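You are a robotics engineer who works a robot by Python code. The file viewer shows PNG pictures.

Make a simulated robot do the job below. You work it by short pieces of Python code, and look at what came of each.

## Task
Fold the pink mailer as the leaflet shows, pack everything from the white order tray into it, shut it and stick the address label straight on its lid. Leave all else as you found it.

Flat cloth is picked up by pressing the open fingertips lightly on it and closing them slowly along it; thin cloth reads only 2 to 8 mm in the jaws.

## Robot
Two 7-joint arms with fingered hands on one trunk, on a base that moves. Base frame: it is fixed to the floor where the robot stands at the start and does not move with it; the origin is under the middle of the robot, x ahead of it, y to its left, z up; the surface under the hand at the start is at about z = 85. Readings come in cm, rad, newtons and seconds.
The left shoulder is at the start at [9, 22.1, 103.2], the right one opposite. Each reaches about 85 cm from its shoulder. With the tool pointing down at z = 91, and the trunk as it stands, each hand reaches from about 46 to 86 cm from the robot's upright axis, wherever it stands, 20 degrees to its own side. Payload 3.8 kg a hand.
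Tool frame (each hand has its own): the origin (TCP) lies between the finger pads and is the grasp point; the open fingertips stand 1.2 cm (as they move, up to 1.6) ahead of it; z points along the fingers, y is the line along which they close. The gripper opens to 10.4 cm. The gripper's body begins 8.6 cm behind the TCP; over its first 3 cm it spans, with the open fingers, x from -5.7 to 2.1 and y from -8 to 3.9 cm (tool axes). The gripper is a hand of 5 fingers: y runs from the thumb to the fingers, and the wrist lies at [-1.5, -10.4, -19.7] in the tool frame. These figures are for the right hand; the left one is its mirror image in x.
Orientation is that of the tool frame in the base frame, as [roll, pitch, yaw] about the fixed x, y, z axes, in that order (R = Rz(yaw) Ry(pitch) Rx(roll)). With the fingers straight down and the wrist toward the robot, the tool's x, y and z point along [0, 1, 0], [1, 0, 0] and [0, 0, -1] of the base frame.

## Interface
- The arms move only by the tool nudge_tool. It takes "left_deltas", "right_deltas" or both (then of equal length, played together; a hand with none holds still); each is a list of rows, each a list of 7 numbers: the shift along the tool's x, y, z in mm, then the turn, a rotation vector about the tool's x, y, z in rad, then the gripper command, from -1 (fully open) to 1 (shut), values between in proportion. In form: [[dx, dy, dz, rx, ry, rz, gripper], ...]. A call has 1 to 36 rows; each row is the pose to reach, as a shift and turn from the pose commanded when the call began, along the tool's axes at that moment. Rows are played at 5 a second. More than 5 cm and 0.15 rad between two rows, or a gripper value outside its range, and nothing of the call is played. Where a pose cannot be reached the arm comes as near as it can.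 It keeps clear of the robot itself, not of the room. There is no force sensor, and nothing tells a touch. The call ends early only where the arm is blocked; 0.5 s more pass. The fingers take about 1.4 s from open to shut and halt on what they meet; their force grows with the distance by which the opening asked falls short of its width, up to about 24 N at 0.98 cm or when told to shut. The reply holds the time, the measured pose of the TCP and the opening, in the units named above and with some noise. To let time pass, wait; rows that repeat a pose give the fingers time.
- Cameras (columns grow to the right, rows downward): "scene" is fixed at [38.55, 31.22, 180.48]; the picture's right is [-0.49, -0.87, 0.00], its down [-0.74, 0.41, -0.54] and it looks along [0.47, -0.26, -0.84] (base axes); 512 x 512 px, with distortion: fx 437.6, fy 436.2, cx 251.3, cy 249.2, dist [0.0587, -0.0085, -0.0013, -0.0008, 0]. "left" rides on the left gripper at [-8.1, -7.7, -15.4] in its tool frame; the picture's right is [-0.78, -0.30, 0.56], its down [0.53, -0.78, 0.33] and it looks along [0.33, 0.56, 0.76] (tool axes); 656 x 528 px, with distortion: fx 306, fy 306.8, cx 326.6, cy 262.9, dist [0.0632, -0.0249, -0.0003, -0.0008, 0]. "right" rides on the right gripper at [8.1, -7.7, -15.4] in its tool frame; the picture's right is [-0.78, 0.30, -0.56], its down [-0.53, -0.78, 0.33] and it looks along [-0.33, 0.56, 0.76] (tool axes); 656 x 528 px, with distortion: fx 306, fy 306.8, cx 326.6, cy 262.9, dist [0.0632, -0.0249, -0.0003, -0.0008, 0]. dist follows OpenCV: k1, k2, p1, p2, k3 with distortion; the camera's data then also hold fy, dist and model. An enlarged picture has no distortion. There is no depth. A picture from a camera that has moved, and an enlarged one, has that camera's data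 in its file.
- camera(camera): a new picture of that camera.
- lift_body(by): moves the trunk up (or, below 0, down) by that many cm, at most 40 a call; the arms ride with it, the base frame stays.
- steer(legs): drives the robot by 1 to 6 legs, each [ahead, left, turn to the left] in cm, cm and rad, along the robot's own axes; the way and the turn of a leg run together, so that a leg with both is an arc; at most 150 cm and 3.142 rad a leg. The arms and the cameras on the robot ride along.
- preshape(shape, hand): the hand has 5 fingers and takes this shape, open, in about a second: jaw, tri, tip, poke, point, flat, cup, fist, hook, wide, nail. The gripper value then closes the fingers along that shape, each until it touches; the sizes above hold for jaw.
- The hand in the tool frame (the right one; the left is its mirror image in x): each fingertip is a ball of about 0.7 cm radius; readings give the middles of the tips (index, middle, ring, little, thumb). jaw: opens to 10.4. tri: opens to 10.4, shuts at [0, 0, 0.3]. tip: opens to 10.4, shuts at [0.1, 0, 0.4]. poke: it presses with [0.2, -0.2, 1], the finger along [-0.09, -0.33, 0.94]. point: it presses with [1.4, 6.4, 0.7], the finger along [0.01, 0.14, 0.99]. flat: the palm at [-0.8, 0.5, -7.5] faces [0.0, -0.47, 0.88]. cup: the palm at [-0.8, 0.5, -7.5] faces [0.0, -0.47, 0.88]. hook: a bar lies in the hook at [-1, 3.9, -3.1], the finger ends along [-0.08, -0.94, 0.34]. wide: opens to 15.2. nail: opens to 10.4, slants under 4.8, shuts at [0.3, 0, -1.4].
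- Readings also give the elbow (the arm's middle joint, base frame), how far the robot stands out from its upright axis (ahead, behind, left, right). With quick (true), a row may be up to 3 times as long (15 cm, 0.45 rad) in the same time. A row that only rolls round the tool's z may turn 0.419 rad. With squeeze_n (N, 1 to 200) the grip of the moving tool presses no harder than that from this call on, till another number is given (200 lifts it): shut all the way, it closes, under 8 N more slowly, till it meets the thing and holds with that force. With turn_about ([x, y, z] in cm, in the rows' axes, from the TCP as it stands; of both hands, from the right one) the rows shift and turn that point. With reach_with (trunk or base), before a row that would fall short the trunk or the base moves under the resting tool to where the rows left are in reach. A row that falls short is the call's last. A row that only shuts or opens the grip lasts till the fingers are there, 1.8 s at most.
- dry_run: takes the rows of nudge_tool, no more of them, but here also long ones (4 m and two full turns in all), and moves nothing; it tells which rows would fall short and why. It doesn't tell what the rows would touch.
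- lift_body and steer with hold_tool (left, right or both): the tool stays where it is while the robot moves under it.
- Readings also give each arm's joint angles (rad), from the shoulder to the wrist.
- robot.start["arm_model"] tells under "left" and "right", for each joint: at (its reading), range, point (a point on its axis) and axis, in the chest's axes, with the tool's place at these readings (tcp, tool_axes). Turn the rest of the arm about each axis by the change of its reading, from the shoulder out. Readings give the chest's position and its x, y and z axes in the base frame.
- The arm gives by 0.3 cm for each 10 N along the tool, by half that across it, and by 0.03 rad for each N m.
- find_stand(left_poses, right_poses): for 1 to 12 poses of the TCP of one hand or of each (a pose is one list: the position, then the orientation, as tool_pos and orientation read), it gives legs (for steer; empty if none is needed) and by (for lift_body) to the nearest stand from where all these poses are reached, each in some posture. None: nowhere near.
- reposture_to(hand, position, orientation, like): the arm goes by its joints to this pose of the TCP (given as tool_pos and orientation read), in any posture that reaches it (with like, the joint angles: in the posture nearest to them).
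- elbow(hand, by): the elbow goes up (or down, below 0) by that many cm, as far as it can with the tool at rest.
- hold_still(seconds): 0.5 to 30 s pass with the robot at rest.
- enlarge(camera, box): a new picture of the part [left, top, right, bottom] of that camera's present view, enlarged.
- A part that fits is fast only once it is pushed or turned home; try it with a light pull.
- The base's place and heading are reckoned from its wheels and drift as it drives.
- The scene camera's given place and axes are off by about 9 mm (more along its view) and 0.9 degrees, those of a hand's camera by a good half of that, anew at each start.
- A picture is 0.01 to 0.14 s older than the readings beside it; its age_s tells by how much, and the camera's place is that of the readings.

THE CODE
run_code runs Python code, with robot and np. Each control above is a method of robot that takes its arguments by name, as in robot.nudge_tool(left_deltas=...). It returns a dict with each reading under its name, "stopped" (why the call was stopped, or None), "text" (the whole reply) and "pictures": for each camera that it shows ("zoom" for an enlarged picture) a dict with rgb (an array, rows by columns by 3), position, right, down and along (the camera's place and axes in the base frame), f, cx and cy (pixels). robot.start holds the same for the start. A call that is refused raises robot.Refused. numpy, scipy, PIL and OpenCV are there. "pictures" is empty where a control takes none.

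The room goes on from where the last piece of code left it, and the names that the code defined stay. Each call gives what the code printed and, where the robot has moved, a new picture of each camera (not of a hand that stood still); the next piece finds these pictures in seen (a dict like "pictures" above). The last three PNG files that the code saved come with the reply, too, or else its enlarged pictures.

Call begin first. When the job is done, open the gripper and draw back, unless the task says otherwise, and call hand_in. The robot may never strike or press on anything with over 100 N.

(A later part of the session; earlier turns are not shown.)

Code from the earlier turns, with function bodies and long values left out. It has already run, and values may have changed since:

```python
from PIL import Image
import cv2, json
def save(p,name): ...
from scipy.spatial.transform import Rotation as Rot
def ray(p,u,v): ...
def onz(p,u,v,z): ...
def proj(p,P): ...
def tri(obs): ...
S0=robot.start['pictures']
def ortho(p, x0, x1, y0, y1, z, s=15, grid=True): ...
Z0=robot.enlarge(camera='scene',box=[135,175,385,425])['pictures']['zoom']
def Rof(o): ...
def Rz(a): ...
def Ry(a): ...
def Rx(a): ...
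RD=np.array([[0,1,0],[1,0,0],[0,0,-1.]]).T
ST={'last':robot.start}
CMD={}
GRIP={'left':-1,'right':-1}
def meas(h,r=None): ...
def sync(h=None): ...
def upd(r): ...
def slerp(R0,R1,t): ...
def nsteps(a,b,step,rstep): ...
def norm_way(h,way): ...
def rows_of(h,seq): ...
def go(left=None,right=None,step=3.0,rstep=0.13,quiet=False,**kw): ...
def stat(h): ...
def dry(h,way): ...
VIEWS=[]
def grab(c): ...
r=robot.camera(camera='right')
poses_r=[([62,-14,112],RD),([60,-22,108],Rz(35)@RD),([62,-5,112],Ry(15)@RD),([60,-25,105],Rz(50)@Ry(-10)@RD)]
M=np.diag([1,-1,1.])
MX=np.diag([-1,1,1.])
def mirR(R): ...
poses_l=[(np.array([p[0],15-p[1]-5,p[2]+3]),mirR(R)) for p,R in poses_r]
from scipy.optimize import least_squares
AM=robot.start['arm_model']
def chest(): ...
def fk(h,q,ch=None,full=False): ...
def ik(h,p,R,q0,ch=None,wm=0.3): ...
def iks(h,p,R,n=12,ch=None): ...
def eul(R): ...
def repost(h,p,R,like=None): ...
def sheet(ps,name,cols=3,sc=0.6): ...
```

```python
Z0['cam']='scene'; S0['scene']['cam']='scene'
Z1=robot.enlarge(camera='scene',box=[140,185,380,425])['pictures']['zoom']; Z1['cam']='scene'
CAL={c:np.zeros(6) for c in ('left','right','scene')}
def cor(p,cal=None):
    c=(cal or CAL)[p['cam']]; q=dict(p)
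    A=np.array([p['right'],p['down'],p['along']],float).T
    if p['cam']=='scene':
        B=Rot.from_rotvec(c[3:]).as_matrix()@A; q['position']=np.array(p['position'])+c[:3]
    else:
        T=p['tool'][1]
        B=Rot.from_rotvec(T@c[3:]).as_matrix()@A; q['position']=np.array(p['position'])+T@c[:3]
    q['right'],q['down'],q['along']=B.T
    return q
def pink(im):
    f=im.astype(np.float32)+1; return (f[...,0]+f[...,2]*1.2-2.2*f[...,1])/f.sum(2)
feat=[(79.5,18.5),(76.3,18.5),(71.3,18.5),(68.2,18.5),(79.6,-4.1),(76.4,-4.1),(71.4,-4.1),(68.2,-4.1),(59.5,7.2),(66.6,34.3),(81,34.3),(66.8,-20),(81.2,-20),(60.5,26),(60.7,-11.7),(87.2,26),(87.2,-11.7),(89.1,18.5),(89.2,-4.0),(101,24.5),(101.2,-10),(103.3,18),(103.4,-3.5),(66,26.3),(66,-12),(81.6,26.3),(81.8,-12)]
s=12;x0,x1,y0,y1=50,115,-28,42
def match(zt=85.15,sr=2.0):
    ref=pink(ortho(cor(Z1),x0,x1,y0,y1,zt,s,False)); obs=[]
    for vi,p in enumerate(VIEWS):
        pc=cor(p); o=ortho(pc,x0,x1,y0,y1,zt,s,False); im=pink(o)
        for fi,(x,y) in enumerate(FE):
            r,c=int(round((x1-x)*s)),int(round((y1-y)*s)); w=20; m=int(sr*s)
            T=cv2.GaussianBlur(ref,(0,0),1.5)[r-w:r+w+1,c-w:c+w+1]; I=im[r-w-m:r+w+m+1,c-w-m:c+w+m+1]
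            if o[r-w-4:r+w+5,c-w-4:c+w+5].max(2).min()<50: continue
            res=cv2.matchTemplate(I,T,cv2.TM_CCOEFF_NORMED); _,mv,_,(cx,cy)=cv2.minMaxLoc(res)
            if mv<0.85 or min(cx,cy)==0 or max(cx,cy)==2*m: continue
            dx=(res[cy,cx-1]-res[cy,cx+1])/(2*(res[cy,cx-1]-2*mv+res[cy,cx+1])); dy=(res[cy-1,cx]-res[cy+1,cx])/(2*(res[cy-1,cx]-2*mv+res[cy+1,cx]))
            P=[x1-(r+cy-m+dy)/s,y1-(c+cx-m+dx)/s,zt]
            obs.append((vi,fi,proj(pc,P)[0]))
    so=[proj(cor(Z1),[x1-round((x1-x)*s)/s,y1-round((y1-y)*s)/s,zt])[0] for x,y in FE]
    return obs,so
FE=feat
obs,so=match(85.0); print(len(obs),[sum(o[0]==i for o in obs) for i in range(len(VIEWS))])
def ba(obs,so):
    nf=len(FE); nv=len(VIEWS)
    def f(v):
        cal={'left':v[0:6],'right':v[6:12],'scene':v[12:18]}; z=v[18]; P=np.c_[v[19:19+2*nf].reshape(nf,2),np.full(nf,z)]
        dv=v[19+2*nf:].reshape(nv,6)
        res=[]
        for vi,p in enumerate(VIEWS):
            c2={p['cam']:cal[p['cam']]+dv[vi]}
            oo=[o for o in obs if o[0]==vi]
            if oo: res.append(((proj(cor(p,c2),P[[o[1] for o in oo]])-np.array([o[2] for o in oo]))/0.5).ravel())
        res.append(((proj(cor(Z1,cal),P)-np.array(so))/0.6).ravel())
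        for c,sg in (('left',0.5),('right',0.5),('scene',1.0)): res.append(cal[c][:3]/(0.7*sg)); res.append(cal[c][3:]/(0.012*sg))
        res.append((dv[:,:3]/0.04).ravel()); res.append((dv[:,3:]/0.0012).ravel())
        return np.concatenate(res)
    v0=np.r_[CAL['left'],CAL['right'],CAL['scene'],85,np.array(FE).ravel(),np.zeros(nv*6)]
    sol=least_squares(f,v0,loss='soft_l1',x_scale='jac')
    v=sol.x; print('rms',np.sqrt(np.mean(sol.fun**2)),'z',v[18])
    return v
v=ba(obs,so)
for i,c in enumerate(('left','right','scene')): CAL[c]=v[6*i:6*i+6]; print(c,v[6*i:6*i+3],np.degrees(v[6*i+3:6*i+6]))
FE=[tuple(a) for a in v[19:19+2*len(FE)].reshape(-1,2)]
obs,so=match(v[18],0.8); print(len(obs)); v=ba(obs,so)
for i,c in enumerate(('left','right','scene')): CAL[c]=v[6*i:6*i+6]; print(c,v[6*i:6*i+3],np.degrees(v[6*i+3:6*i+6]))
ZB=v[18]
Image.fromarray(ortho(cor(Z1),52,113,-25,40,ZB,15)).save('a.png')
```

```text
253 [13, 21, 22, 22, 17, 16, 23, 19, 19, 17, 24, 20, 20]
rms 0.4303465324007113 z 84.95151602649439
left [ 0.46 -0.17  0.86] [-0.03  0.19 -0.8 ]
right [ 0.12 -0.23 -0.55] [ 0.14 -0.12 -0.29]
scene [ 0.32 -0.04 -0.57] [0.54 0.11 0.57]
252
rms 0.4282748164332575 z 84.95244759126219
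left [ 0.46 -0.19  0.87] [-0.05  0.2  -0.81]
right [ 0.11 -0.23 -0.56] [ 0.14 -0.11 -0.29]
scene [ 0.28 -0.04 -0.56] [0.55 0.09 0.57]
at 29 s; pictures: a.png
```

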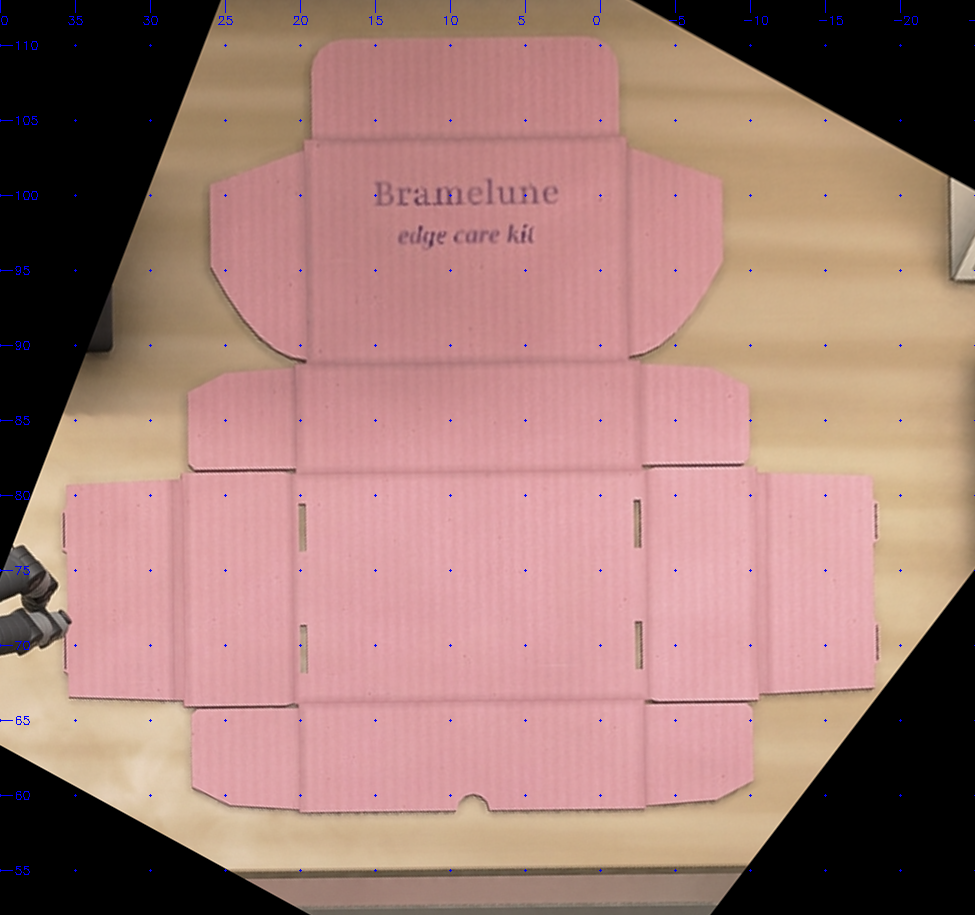

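```python
go(left=[([55,40,108],Rz(-40)@RD)],right=[([64,0,104],RD)],step=4)
def zoom(c,box,name=None):
    r=upd(robot.enlarge(camera=c,box=[int(round(b)) for b in box])); p=r['pictures']['zoom']; p['cam']=c
    if c!='scene': p['tool']=meas(c)
    if name: save(p,name)
    return p
def zat(c,P,half,name=None):
    p=grab(c); u,v=proj(cor(p),P)[0]; H,W=p['rgb'].shape[:2]
    hw=half*W/H
    u=np.clip(u,hw,W-hw); v=np.clip(v,half,H-half)
    return zoom(c,[u-hw,v-half,u+hw,v+half],name)
def shape(h,s):
    r=upd(robot.preshape(shape=s,hand=h)); GRIP[h]=-1; print(h,s,r[h+'_grip_width'],r[h+'_fingertips'],r['stopped'])
ims=[]
for sh in ['jaw','poke','point','flat','hook','nail']:
    shape('right',sh); ims.append(zat('left',[62,0,110],90))
sheet(ims,'a.png',3,0.55)
ims=[]
for g in [-0.3,0.1,0.5,0.9]:
    go(right=[(None,None,g)]*4,quiet=True); print(g,ST['last']['right_grip_width'],ST['last']['right_fingertips']); ims.append(zat('left',[64,0,105],44))
sheet(ims,'b.png',2,0.8)
```

```text
left pos [ 55.11  40.   108.28] err [0.11 0.   0.28] rot err 0.006 w 10.37 q [ 1.02  0.95 -0.29  1.36  1.37 -1.61 -0.57] t 31.1
right pos [ 63.58  -0.21 103.91] err [-0.42 -0.21 -0.09] rot err 0.001 w 10.37 q [ 1.52  0.24 -1.25  1.25  0.83 -1.41  0.94] t 31.1
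right jaw 10.37 [[0.6, 5.79, 0.26], [-1.11, 5.91, 0.32], [-2.8, 5.89, 0.02], [-4.27, 5.76, -1.94], [-0.02, -5.87, 0.18]] None
right poke 0.03 [[0.06, 0.64, 0.54], [-0.92, -0.34, -4.54], [-2.61, -0.74, -4.95], [-3.86, -0.9, -5.59], [1.04, 0.17, -3.93]] None
right point 0.03 [[1.39, 6.37, 0.0], [-0.93, -0.76, -5.21], [-2.54, -0.93, -5.91], [-3.68, -0.96, -6.02], [1.88, 3.17, -2.59]] None
right flat 9.61 [[1.13, 9.41, -2.35], [-1.15, 10.24, -1.55], [-3.3, 9.43, -1.96], [-5.33, 6.97, -3.02], [4.09, 5.7, -4.68]] None
right hook 3.98 [[0.83, 3.45, -1.65], [-0.98, 3.9, -0.97], [-2.8, 3.5, -1.29], [-4.79, 2.46, -2.88], [4.88, 4.85, -4.24]] None
right nail 9.98 [[0.07, 5.82, 0.2], [-0.94, -0.33, -4.5], [-2.5, -0.59, -5.36], [-3.74, -0.81, -5.81], [0.77, -5.47, 0.32]] None
-0.3 6.67 [[-0.03, 3.98, 0.15], [-0.97, -0.37, -4.6], [-2.41, -0.74, -5.55], [-3.71, -0.86, -6.17], [-0.06, -4.1, 0.04]]
0.1 4.77 [[0.09, 2.98, -1.36], [-0.97, -0.37, -4.6], [-2.41, -0.74, -5.55], [-3.58, -0.82, -6.23], [0.14, -3.08, -1.39]]
0.5 2.66 [[0.27, 2.03, -1.4], [-0.97, -0.37, -4.6], [-2.41, -0.74, -5.55], [-3.58, -0.82, -6.23], [0.26, -2.15, -1.45]]
0.9 0.55 [[0.39, 1.0, -1.31], [-0.97, -0.37, -4.6], [-2.41, -0.74, -5.55], [-3.58, -0.82, -6.23], [0.26, -1.14, -1.54]]
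at 45 s; pictures: scene, right, left, a.png, b.png
```

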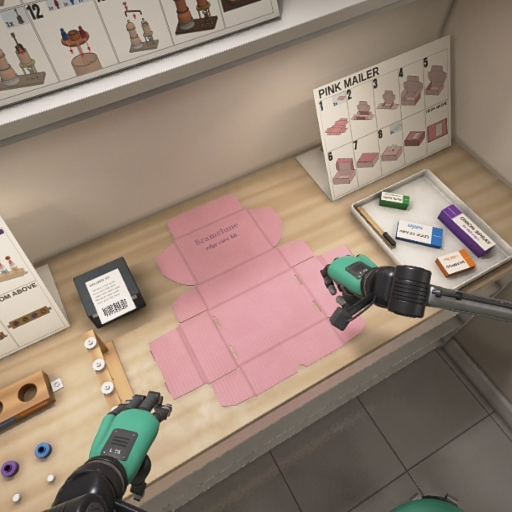

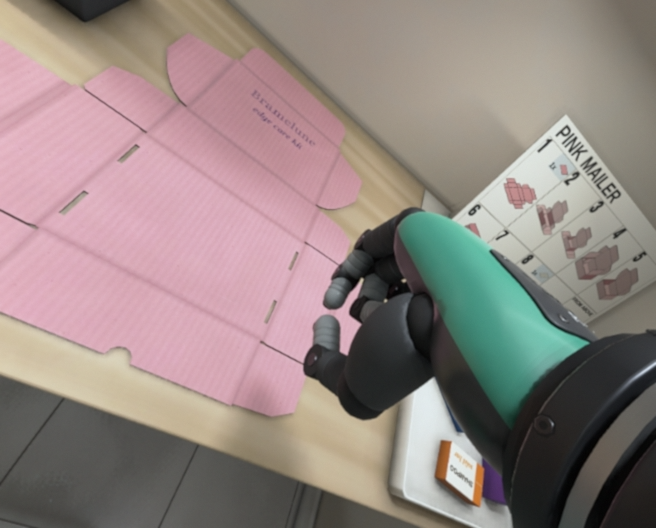

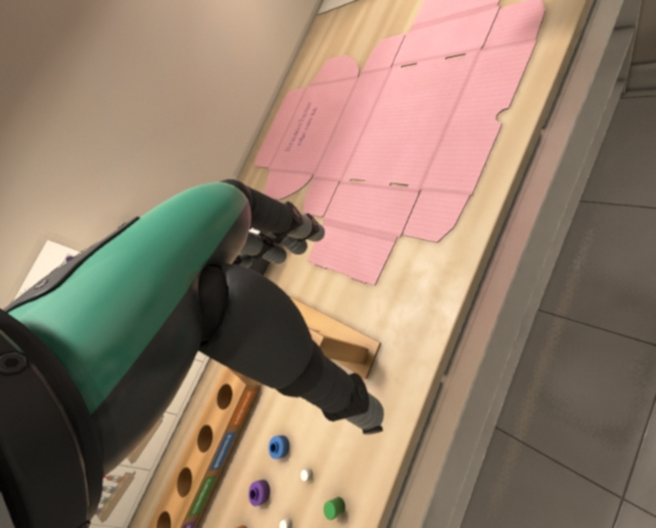

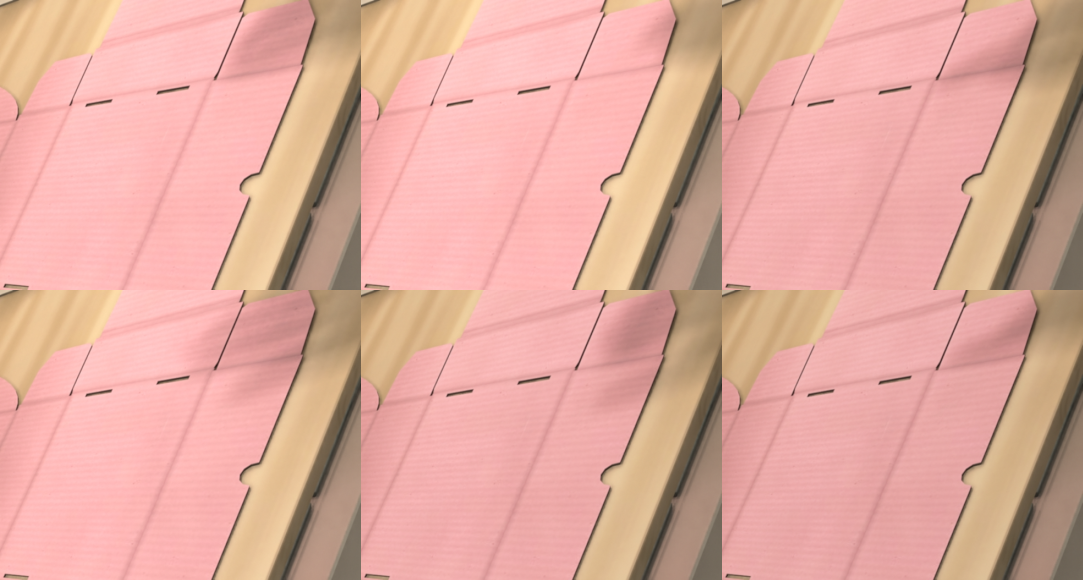

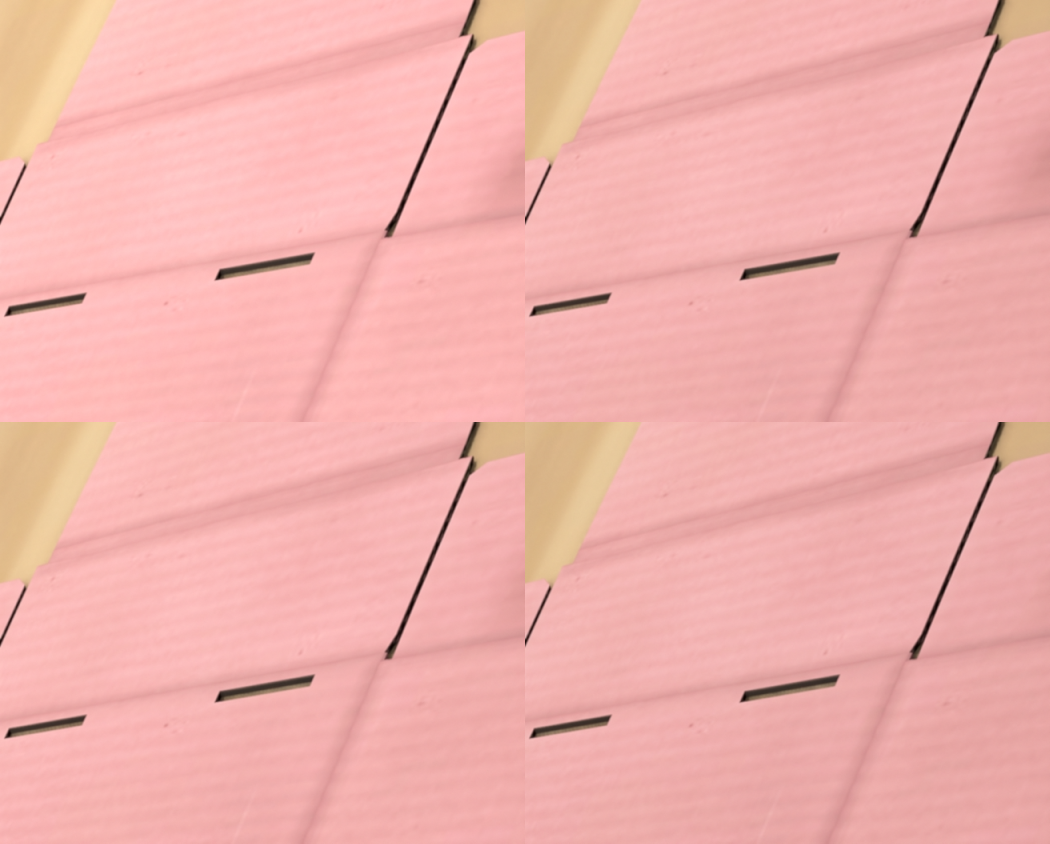

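```python
CAMP={'left':np.array([-8.1,-7.7,-15.4]),'right':np.array([8.1,-7.7,-15.4])}
CAMA={'left':np.array([0.33,0.56,0.76]),'right':np.array([-0.33,0.56,0.76])}
go(right=[([62,0,104],RD,0.3)])
R=Rz(-60)@Ry(-35)@RD
print(R, R@CAMA['left'], R@CAMP['left'])
print(dry('left',[([58,26,106],R)]))
go(left=[([58,26,106],R)],step=4)
zat('left',[62,0,106],44,'a.png')
zoom('right',[280,220,412,380],'b.png')
```

```text
right pos [ 61.82  -0.25 103.86] err [-0.18 -0.25 -0.14] rot err 0.003 w 3.47 q [ 1.52  0.29 -1.28  1.36  0.84 -1.44  1.  ] t 45.8
[[ 0.87  0.41  0.29]
 [ 0.5  -0.71 -0.5 ]
 [ 0.    0.57 -0.82]] [ 0.73 -0.61 -0.3 ] [-14.59   9.06   8.2 ]
every row is in reach
left fingertips at the last pose, as now bent (base frame): [[60.0, 21.5, 109.3], [61.5, 22.2, 109.3], [62.9, 23.2, 109.7], [63.5, 25.1, 111.1], [55.7, 30.1, 102.7]]
left pos [ 57.73  26.15 106.45] err [-0.27  0.15  0.45] rot err 0.009 w 10.37 q [ 0.71  0.69 -0.04  1.44  1.72 -1.33 -0.95] t 47.5
at 47 s; pictures: scene, right, left, a.png, b.png
```

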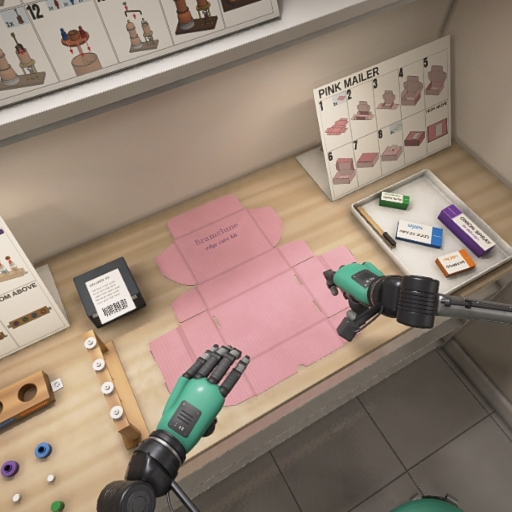

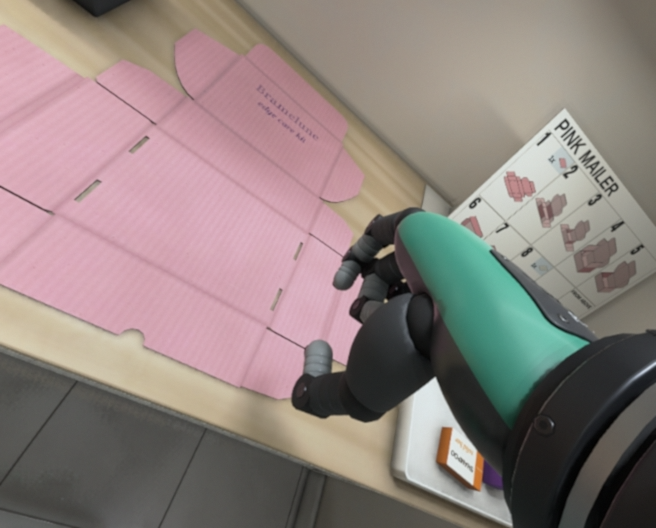

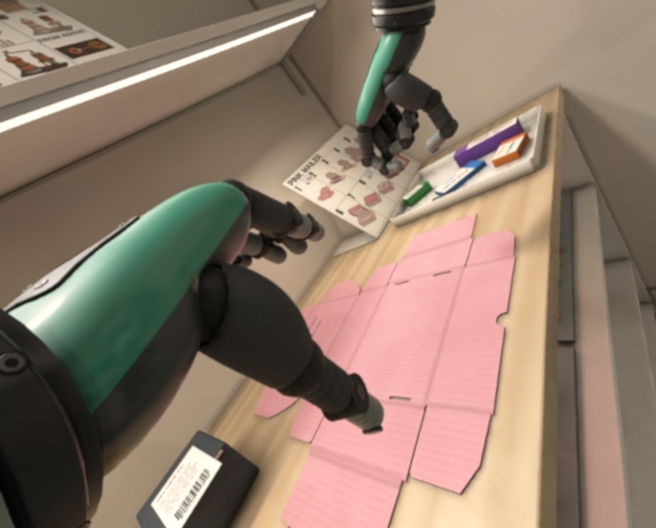

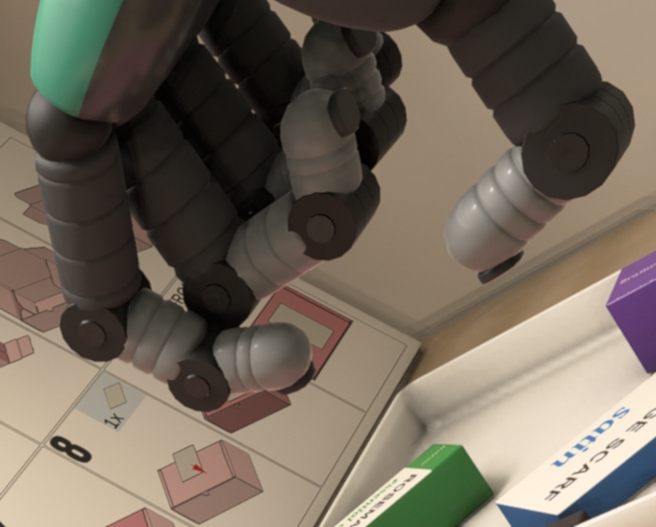

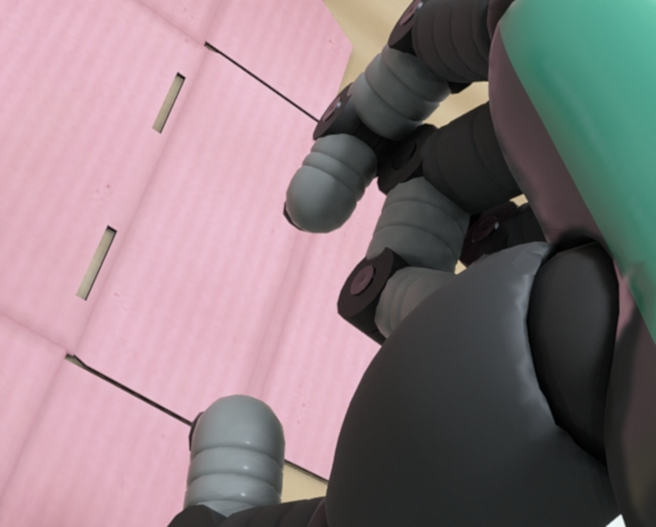

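```python
ims=[]
for sh,g in [('jaw',-1),('jaw',0.95),('tip',0.95),('poke',-1),('point',-1),('flat',-1)]:
    shape('right',sh)
    if g>-1: go(right=[(None,None,g)]*2,quiet=True); print(ST['last']['right_fingertips'])
    p=zat('left',[60,0,112],100); 
    pc=cor(p); im=p['rgb'].copy(); P,R=meas('right')
    for t in ST['last']['right_fingertips']:
        u,v=proj(pc,P+R@np.array(t))[0]; cv2.circle(im,(int(u),int(v)),3,(255,0,0),-1)
    ims.append(im[:,100:560])
sheet(ims,'a.png',3,0.8)
stat('right');stat('left')
```

```text
right jaw 9.56 [[0.6, 5.81, 0.25], [-1.13, 5.62, 0.4], [-2.81, 5.5, 0.15], [-4.41, 4.79, -1.42], [0.0, -5.83, 0.18]] None
right jaw 10.39 [[0.6, 5.81, 0.25], [-1.14, 5.87, 0.42], [-2.7, 5.99, -0.01], [-4.19, 5.43, -1.85], [0.0, -5.83, 0.18]] None
[[0.57, 0.9, 0.45], [-1.07, 0.82, 0.39], [-2.71, 0.92, -0.01], [-4.31, 1.12, -1.23], [-0.07, -0.96, 0.26]]
right tip 9.82 [[0.03, 5.75, 0.26], [-0.9, -0.42, -4.5], [-2.54, -0.73, -5.26], [-3.54, -0.98, -5.71], [0.03, -5.83, 0.21]] None
[[0.21, 0.66, 0.28], [-0.92, -0.46, -4.67], [-2.53, -0.72, -5.47], [-3.59, -0.85, -6.27], [0.01, -0.73, 0.15]]
right poke 0.0 [[0.21, 0.48, 0.42], [-0.94, -0.4, -4.58], [-2.45, -0.66, -5.13], [-3.87, -0.76, -5.78], [1.04, 0.01, -3.94]] None
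right point 0.0 [[1.33, 6.43, -0.11], [-1.05, -0.87, -5.21], [-2.44, -1.02, -6.03], [-3.73, -1.02, -6.13], [1.88, 3.23, -2.59]] None
right flat 0.0 [[1.26, 9.66, -2.49], [-1.21, 10.38, -1.52], [-3.15, 9.33, -1.89], [-5.28, 6.94, -3.02], [4.12, 5.6, -4.71]] None
right pos [ 61.87  -0.22 103.86] err [-0.13 -0.22 -0.14] rot err 0.001 w 0.0 q [ 1.52  0.29 -1.27  1.35  0.84 -1.44  1.  ] t 64.0
left pos [ 57.77  26.28 106.44] err [-0.23  0.28  0.44] rot err 0.009 w 10.37 q [ 0.71  0.69 -0.04  1.44  1.72 -1.33 -0.95] t 64.0
at 64 s; pictures: scene, right, a.png
```

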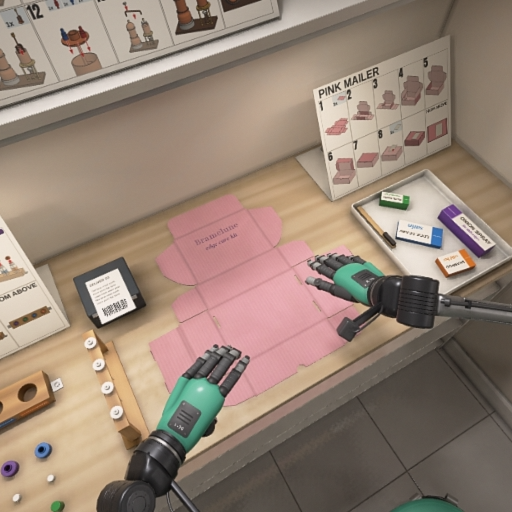

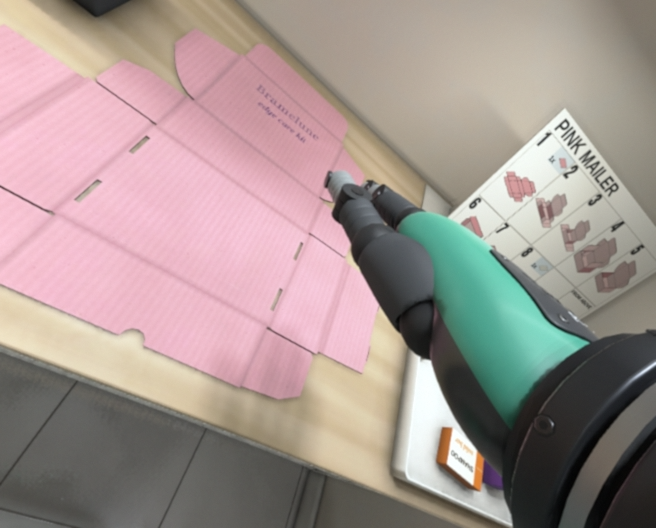

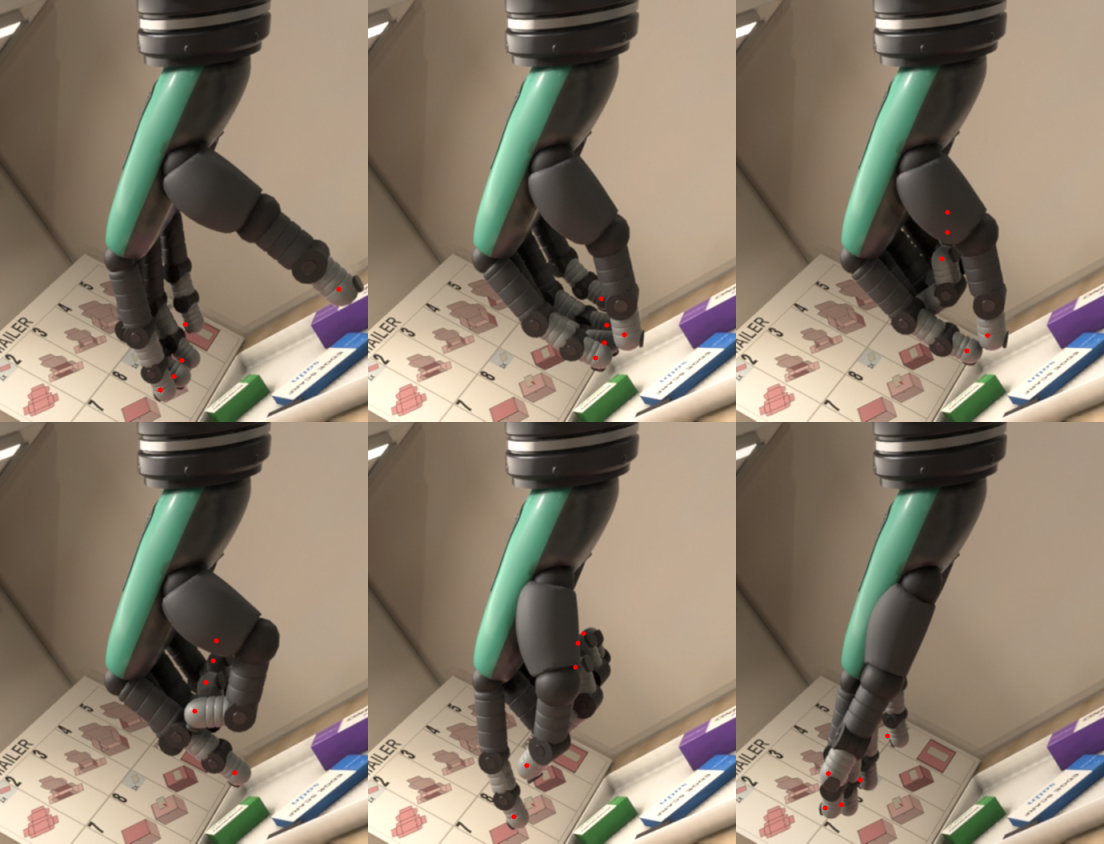

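```python
def planeview(p,O,U,V,hu,hv,s,tick=1):
    us=np.arange(-hu,hu,1/s); vs=np.arange(hv,-hv,-1/s)
    A,B=np.meshgrid(us,vs); P=np.array(O)+A.reshape(-1,1)*np.array(U)+B.reshape(-1,1)*np.array(V)
    uv=proj(p,P).reshape(len(vs),len(us),2).astype(np.float32)
    im=cv2.remap(p['rgb'],uv[...,0],uv[...,1],cv2.INTER_CUBIC)
    for a in np.arange(-int(hu/tick),int(hu/tick)+1)*tick:
        for b in np.arange(-int(hv/tick),int(hv/tick)+1)*tick:
            cv2.circle(im,(int((a+hu)*s),int((hv-b)*s)),2 if (a==0 or b==0) else 1,(255,255,0) if (a==0 or b==0) else (0,0,255),-1)
    return im
def avg(h,n=3):
    ps=[];Rs=[]
    for i in range(n):
        upd(robot.hold_still(seconds=0.5)); p,R=meas(h); ps.append(p);Rs.append(R)
    return np.mean(ps,0),Rot.from_matrix(Rs).mean().as_matrix()
def resync(*hs):
    acc={h:([],[]) for h in hs}
    for i in range(3):
        upd(robot.hold_still(seconds=0.5))
        for h in hs: p,R=meas(h); acc[h][0].append(p); acc[h][1].append(R)
    for h in hs: CMD[h]=(np.mean(acc[h][0],0),Rot.from_matrix(acc[h][1]).mean().as_matrix())
shape('right','nail'); resync('left','right')
go(right=[([50,5,108],RD,0.2)],left=[([60,27,102],None)]); go(right=[(None,None,0.2)]*4)
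print(ST['last']['right_fingertips'])
p=zat('left',[50,5,109.5],55); 
P,R=meas('right')
Image.fromarray(planeview(cor(p),P+R@[0.2,0,-2],R@[0,1,0],R@[0,0,-1],6,4,80)).save('a.png')
def lineyz(obs):
    A=[];b=[]
    for p,u,v in obs:
        o,d=ray(p,u,v); A.append([d[2],-d[0]]); b.append(o[0]*d[2]-o[2]*d[0])
    return np.linalg.lstsq(np.array(A),np.array(b),rcond=None)[0]
print('wall', onz(cor(S0['scene']),200,190,85),onz(cor(S0['scene']),60,252,85))
```

```text
right nail 9.92 [[0.07, 6.01, 0.2], [-0.86, -0.34, -4.47], [-2.5, -0.74, -5.07], [-3.81, -0.91, -5.58], [0.73, -5.33, 0.36]] None
left pos [ 60.18  26.73 101.73] err [ 0.18 -0.27 -0.27] rot err 0.002 w 10.37 q [ 0.74  0.63 -0.08  1.27  1.7  -1.33 -1.09] t 69.3
right pos [ 50.03   5.16 107.96] err [ 0.03  0.16 -0.04] rot err 0.003 w 4.22 q [ 1.56  0.26 -1.25  1.72  0.87 -1.73  1.28] t 69.3
right pos [ 50.03   5.2  107.96] err [ 0.03  0.2  -0.04] rot err 0.001 w 4.18 q [ 1.56  0.26 -1.25  1.72  0.87 -1.73  1.28] t 70.1
[[0.07, 2.85, -1.37], [-0.87, -0.37, -4.75], [-2.5, -0.77, -5.53], [-3.58, -0.77, -6.23], [0.16, -2.9, -1.52]]
wall [115.53   6.49  85.  ] [114.03  46.11  85.  ]
at 70 s; pictures: scene, right, left, a.png
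```

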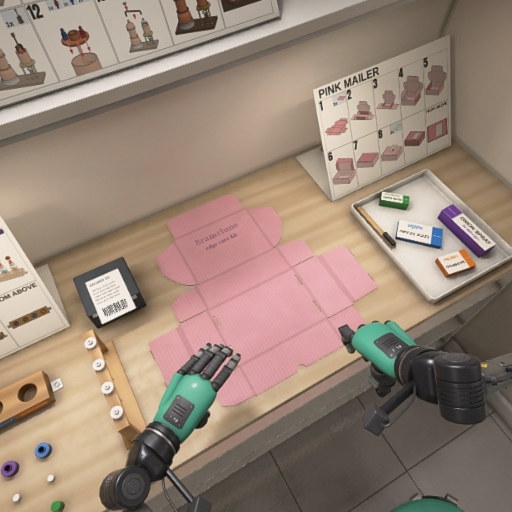

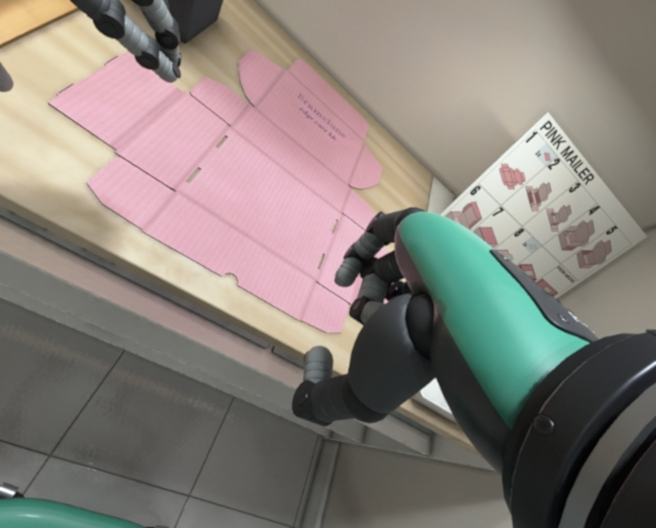

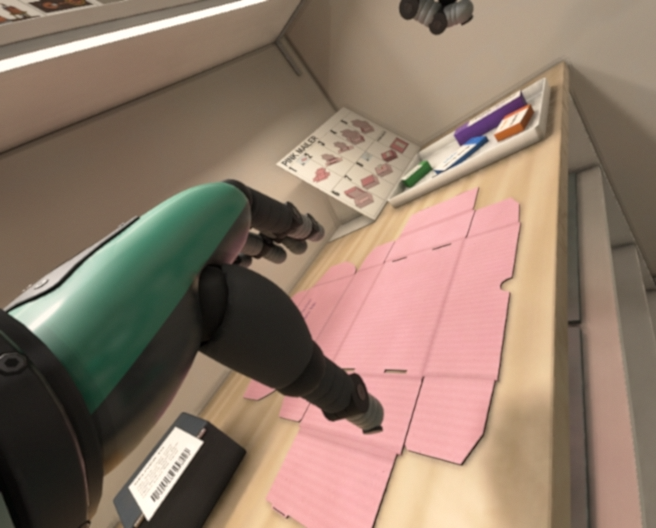

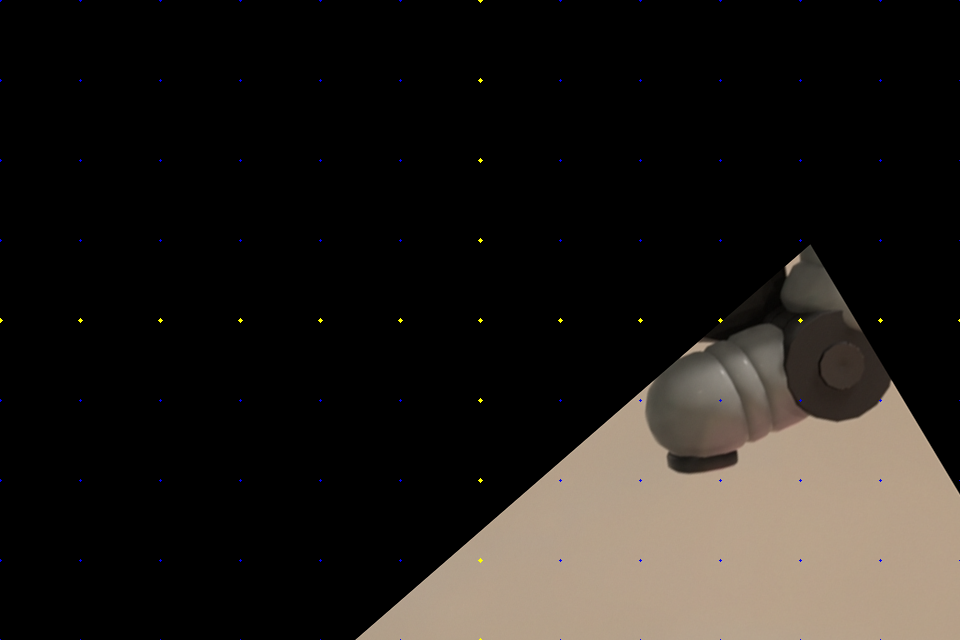

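```python
go(left=[([58,26,106],None)],right=[([50,-15,108],RD)])
pl=grab('left'); ps=grab('scene')
save(pl,'a.png')
print('shelf low front',lineyz([(cor(pl),0,107),(cor(pl),160,52),(cor(ps),0,141),(cor(ps),250,37)]))
print('shelf back',lineyz([(cor(pl),0,200),(cor(pl),280,62)]))
sc=cor(S0['scene']); L0=cor(VIEWS[0])
Image.fromarray(ortho(sc,50,118,15,65,85,12)).save('b.png')
zl=robot.enlarge(camera='scene',box=[65,245,160,340])['pictures']['zoom']; zl['cam']='scene'; zl=cor(zl)
def fromzoom(box,u,v,W=656): k=(box[2]-box[0])/W; return box[0]+u*k,box[1]+v*k
print('label', [tri([(zl,*a),(L0,*b)]) for a,b in [((110,203),(241,118)),((282,126),(277,91)),((379,339),(292,125)),((200,424),(257,157))]])
```

```text
left pos [ 58.12  25.73 105.84] err [ 0.12 -0.27 -0.16] rot err 0.001 w 10.37 q [ 0.71  0.69 -0.07  1.43  1.72 -1.32 -0.96] t 72.1
right pos [ 50.09 -15.16 107.8 ] err [ 0.09 -0.16 -0.2 ] rot err 0.003 w 4.18 q [ 1.42  0.89 -1.08  2.05  1.01 -1.59  1.02] t 72.1
shelf low front [ 92.92 139.36]
shelf back [ 43.94 113.18]
label [(array([96.59, 42.18, 93.67]), [0.02, 0.02]), (array([97.82, 34.7 , 91.95]), [0.07, 0.07]), (array([86.28, 34.49, 92.25]), [0.17, 0.17]), (array([86.18, 42.07, 92.38]), [0.13, 0.13])]
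at 72 s; pictures: scene, right, left, a.png, b.png
```

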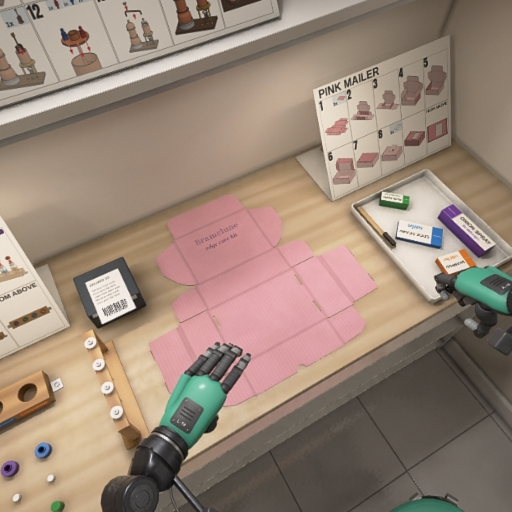

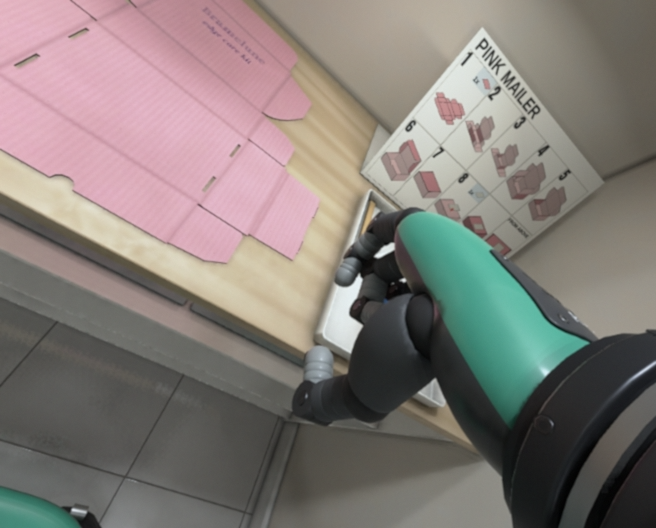

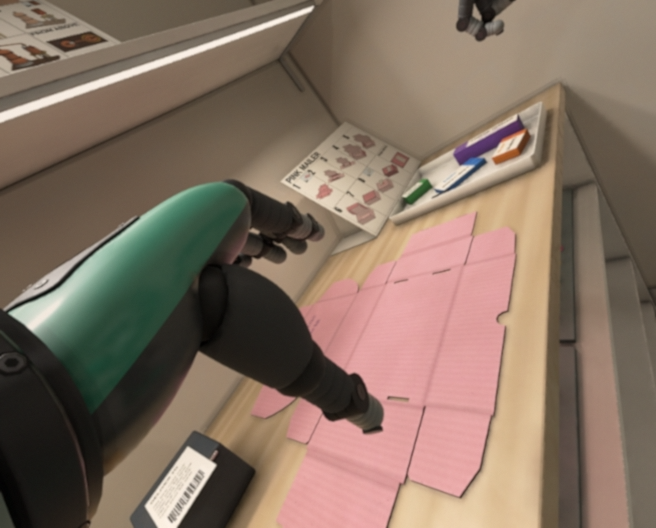

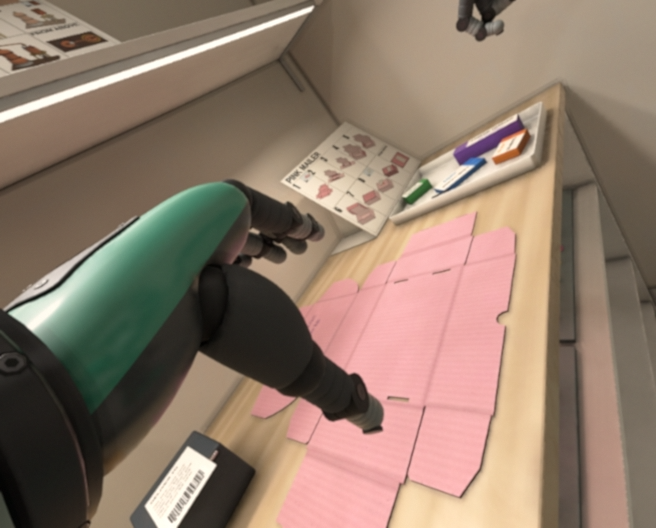

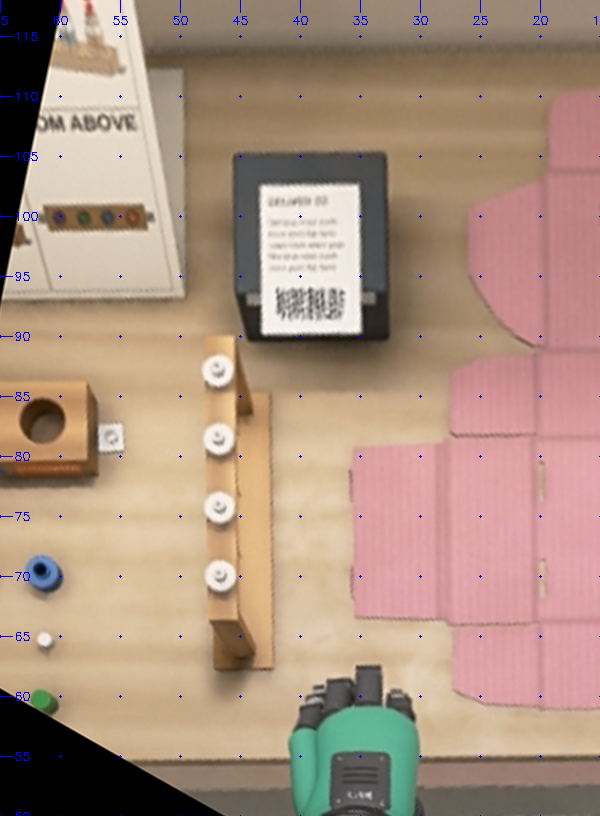

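```python
FE=[tuple(a) for a in v[19:19+2*len(FE)].reshape(-1,2)] if hasattr(v,'shape') and np.size(v)>20 else FE
go(left=[([46,28,112],Rz(-30)@RD)],right=[([46,-22,112],Rz(30)@RD)],step=4)
r=upd(robot.steer(legs=[[17,7,0]])); print(r['text'])
resync('left','right')
OLDV=VIEWS; VIEWS=[grab('left'),grab('right')]
go(left=[([62,28,108],Rz(-15)@RD)],right=[([62,-10,108],Rz(15)@RD)],step=4); resync('left','right')
VIEWS+=[grab('left'),grab('right')]
obs,so=match(ZB,2.0); print(len(obs))
for vi in range(4):
    oo=[o for o in obs if o[0]==vi]
    A=np.array([onz(cor(Z1),*so[o[1]],ZB)[:2] for o in oo]); B=np.array([onz(cor(VIEWS[vi]),*o[2],ZB)[:2] for o in oo])
    Mx,_=cv2.estimateAffinePartial2D(A-[74,8],B-[74,8],method=cv2.LMEDS)
    print(vi,len(oo),'shift',Mx[:,2],'rot',np.degrees(np.arctan2(Mx[1,0],Mx[0,0])),'scale %.4f'%np.hypot(Mx[1,0],Mx[0,0]))
```

```text
left pos [ 46.21  27.99 111.58] err [ 0.21 -0.01 -0.42] rot err 0.008 w 10.37 q [ 0.82  1.07 -0.2   2.01  1.38 -1.6   0.09] t 73.9
right pos [ 46.2  -21.78 112.17] err [0.2  0.22 0.17] rot err 0.003 w 4.18 q [ 1.37  1.22 -0.87  2.08  1.49 -1.37  0.3 ] t 73.9
time: 76.1
left_tool_pos: [64.1, 34.43, 111.68]
left_orientation: [3.136, 0.002, 1.038]
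left_grip_width: 10.37
left_shape: jaw
left_fingertips: [[-0.59, 5.77, 0.24], [1.1, 5.89, 0.37], [2.76, 5.95, 0.03], [4.27, 5.7, -1.83], [-0.04, -5.86, 0.16]]
left_joint angles: [0.822, 1.068, -0.202, 2.011, 1.379, -1.6, 0.086]
left_elbow: [33.51, 54.18, 111.23]
right_tool_pos: [63.41, -15.2, 112.23]
right_orientation: [3.14, 0.002, 2.08]
right_grip_width: 4.18
right_shape: nail
right_fingertips: [[0.07, 2.85, -1.37], [-0.87, -0.37, -4.75], [-2.5, -0.77, -5.53], [-3.58, -0.77, -6.23], [0.16, -2.9, -1.52]]
right_joint angles: [1.368, 1.213, -0.874, 2.075, 1.489, -1.375, 0.307]
right_elbow: [33.16, -41.5, 118.33]
trunk travel left (down, up): [-27.5, 18.2]
robot x, y, heading: [17.63, 7.33, -0.005]
stands out: [54.3, 35.5, 55.2, 56.3]
chest position: [17.02, 6.9, 120.3]
chest axes: [[0.9962, -0.0094, -0.0868], [0.0095, 1.0, 0.0007], [0.0868, -0.0015, 0.9962]]
left pos [ 61.92  27.64 107.79] err [-0.08 -0.36 -0.21] rot err 0.003 w 10.37 q [ 0.81  1.   -0.37  2.27  1.08 -1.64  0.59] t 78.5
right pos [ 62.17 -10.03 108.13] err [ 0.17 -0.03  0.13] rot err 0.004 w 4.18 q [ 1.34  1.1  -0.97  2.24  1.19 -1.46  0.78] t 78.5
94
0 23 shift [ 0.16 -0.01] rot -0.09484149072636082 scale 0.9987
1 25 shift [0.2  0.01] rot -0.02658155031545157 scale 0.9984
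2 23 shift [0.37 0.07] rot -0.13014403424305737 scale 1.0001
3 23 shift [0.34 0.08] rot -0.08684066473809855 scale 0.9991
at 80 s; pictures: scene, right, left
```

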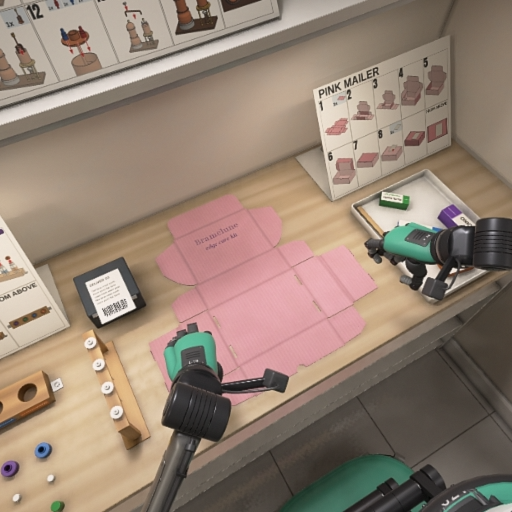

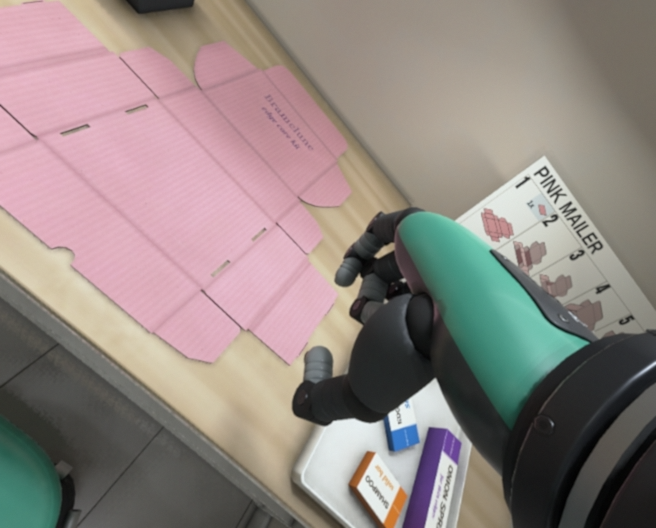

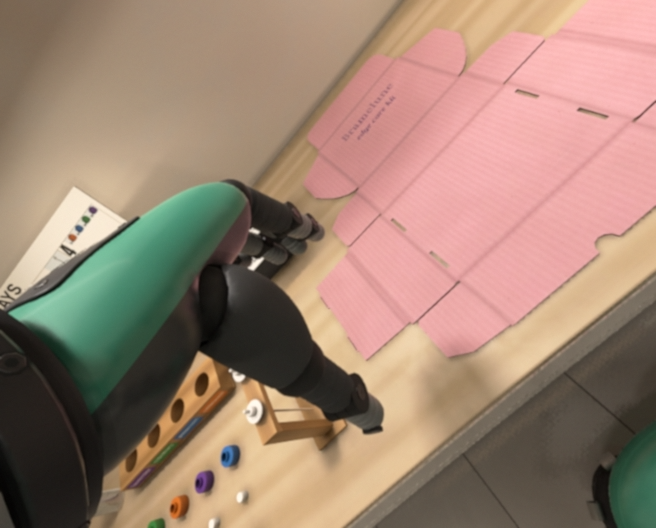

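```python
CAL['scene'][:3]+=[0.3,0.05,0]
def tips(h):
    P,R=meas(h); return np.array(ST['last'][h+'_fingertips'])@R.T+P
shape('left','tip')
RL=Rz(-70)@RD
print(dry('left',[([76,12,100],RL),([76,12,87],RL)]))
go(left=[([76,12,100],RL),([76,12,88],RL)],right=[([58,-14,104],Rz(15)@RD)]); resync('left')
go(left=[([76,12,87],RL)])
for z in np.arange(86.6,85.2,-0.2):
    go(left=[([76,12,z],RL)],quiet=True); print(round(z,2),meas('left')[0],tips('left')[[0,4],2],ST['last']['left_fingertips'][0],ST['last']['left_fingertips'][4])
```

```text
left tip 9.78 [[-0.03, 5.89, 0.25], [0.95, -0.25, -4.36], [2.57, -0.79, -5.0], [3.75, -0.88, -5.59], [-0.04, -5.86, 0.16]] None
every row is in reach
left fingertips at the last pose, as now bent (base frame): [[78.0, 7.0, 87.0], [76.7, 13.1, 91.9], [78.1, 13.9, 92.7], [79.1, 14.4, 93.4], [74.0, 18.1, 87.0]]
left pos [76.03 12.61 87.82] err [ 0.03  0.61 -0.18] rot err 0.006 w 9.78 q [ 0.98  0.36 -0.76  1.21  1.21 -1.26 -0.73] t 84.8
right pos [ 57.77 -13.89 103.73] err [-0.23  0.11 -0.27] rot err 0.004 w 4.18 q [ 1.2   1.4  -0.96  2.42  1.19 -1.25  0.78] t 84.8
left pos [75.82 11.97 87.15] err [-0.18 -0.03  0.15] rot err 0.002 w 9.78 q [ 0.96  0.35 -0.77  1.21  1.2  -1.24 -0.73] t 88.7
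86.6 [75.95 12.18 86.71] [86.47 86.47] [-0.03, 5.89, 0.25] [0.0, -5.95, 0.23]
86.4 [75.94 11.9  86.45] [86.22 86.2 ] [-0.03, 5.89, 0.25] [0.0, -5.95, 0.23]
86.2 [75.95 11.9  86.41] [86.18 86.16] [-0.03, 5.89, 0.25] [0.0, -5.95, 0.23]
86.0 [75.9  11.87 86.33] [86.1  86.08] [-0.03, 5.89, 0.25] [0.0, -5.95, 0.23]
85.8 [75.96 11.74 86.09] [85.86 85.84] [-0.03, 5.89, 0.25] [0.0, -5.95, 0.23]
85.6 [75.99 11.78 86.08] [85.89 85.9 ] [-0.08, 5.84, 0.2] [-0.04, -5.95, 0.17]
85.4 [76.08 11.7  86.11] [85.97 85.88] [-0.04, 5.51, 0.2] [-0.04, -5.95, 0.17]
at 96 s; pictures: scene, right, left
```

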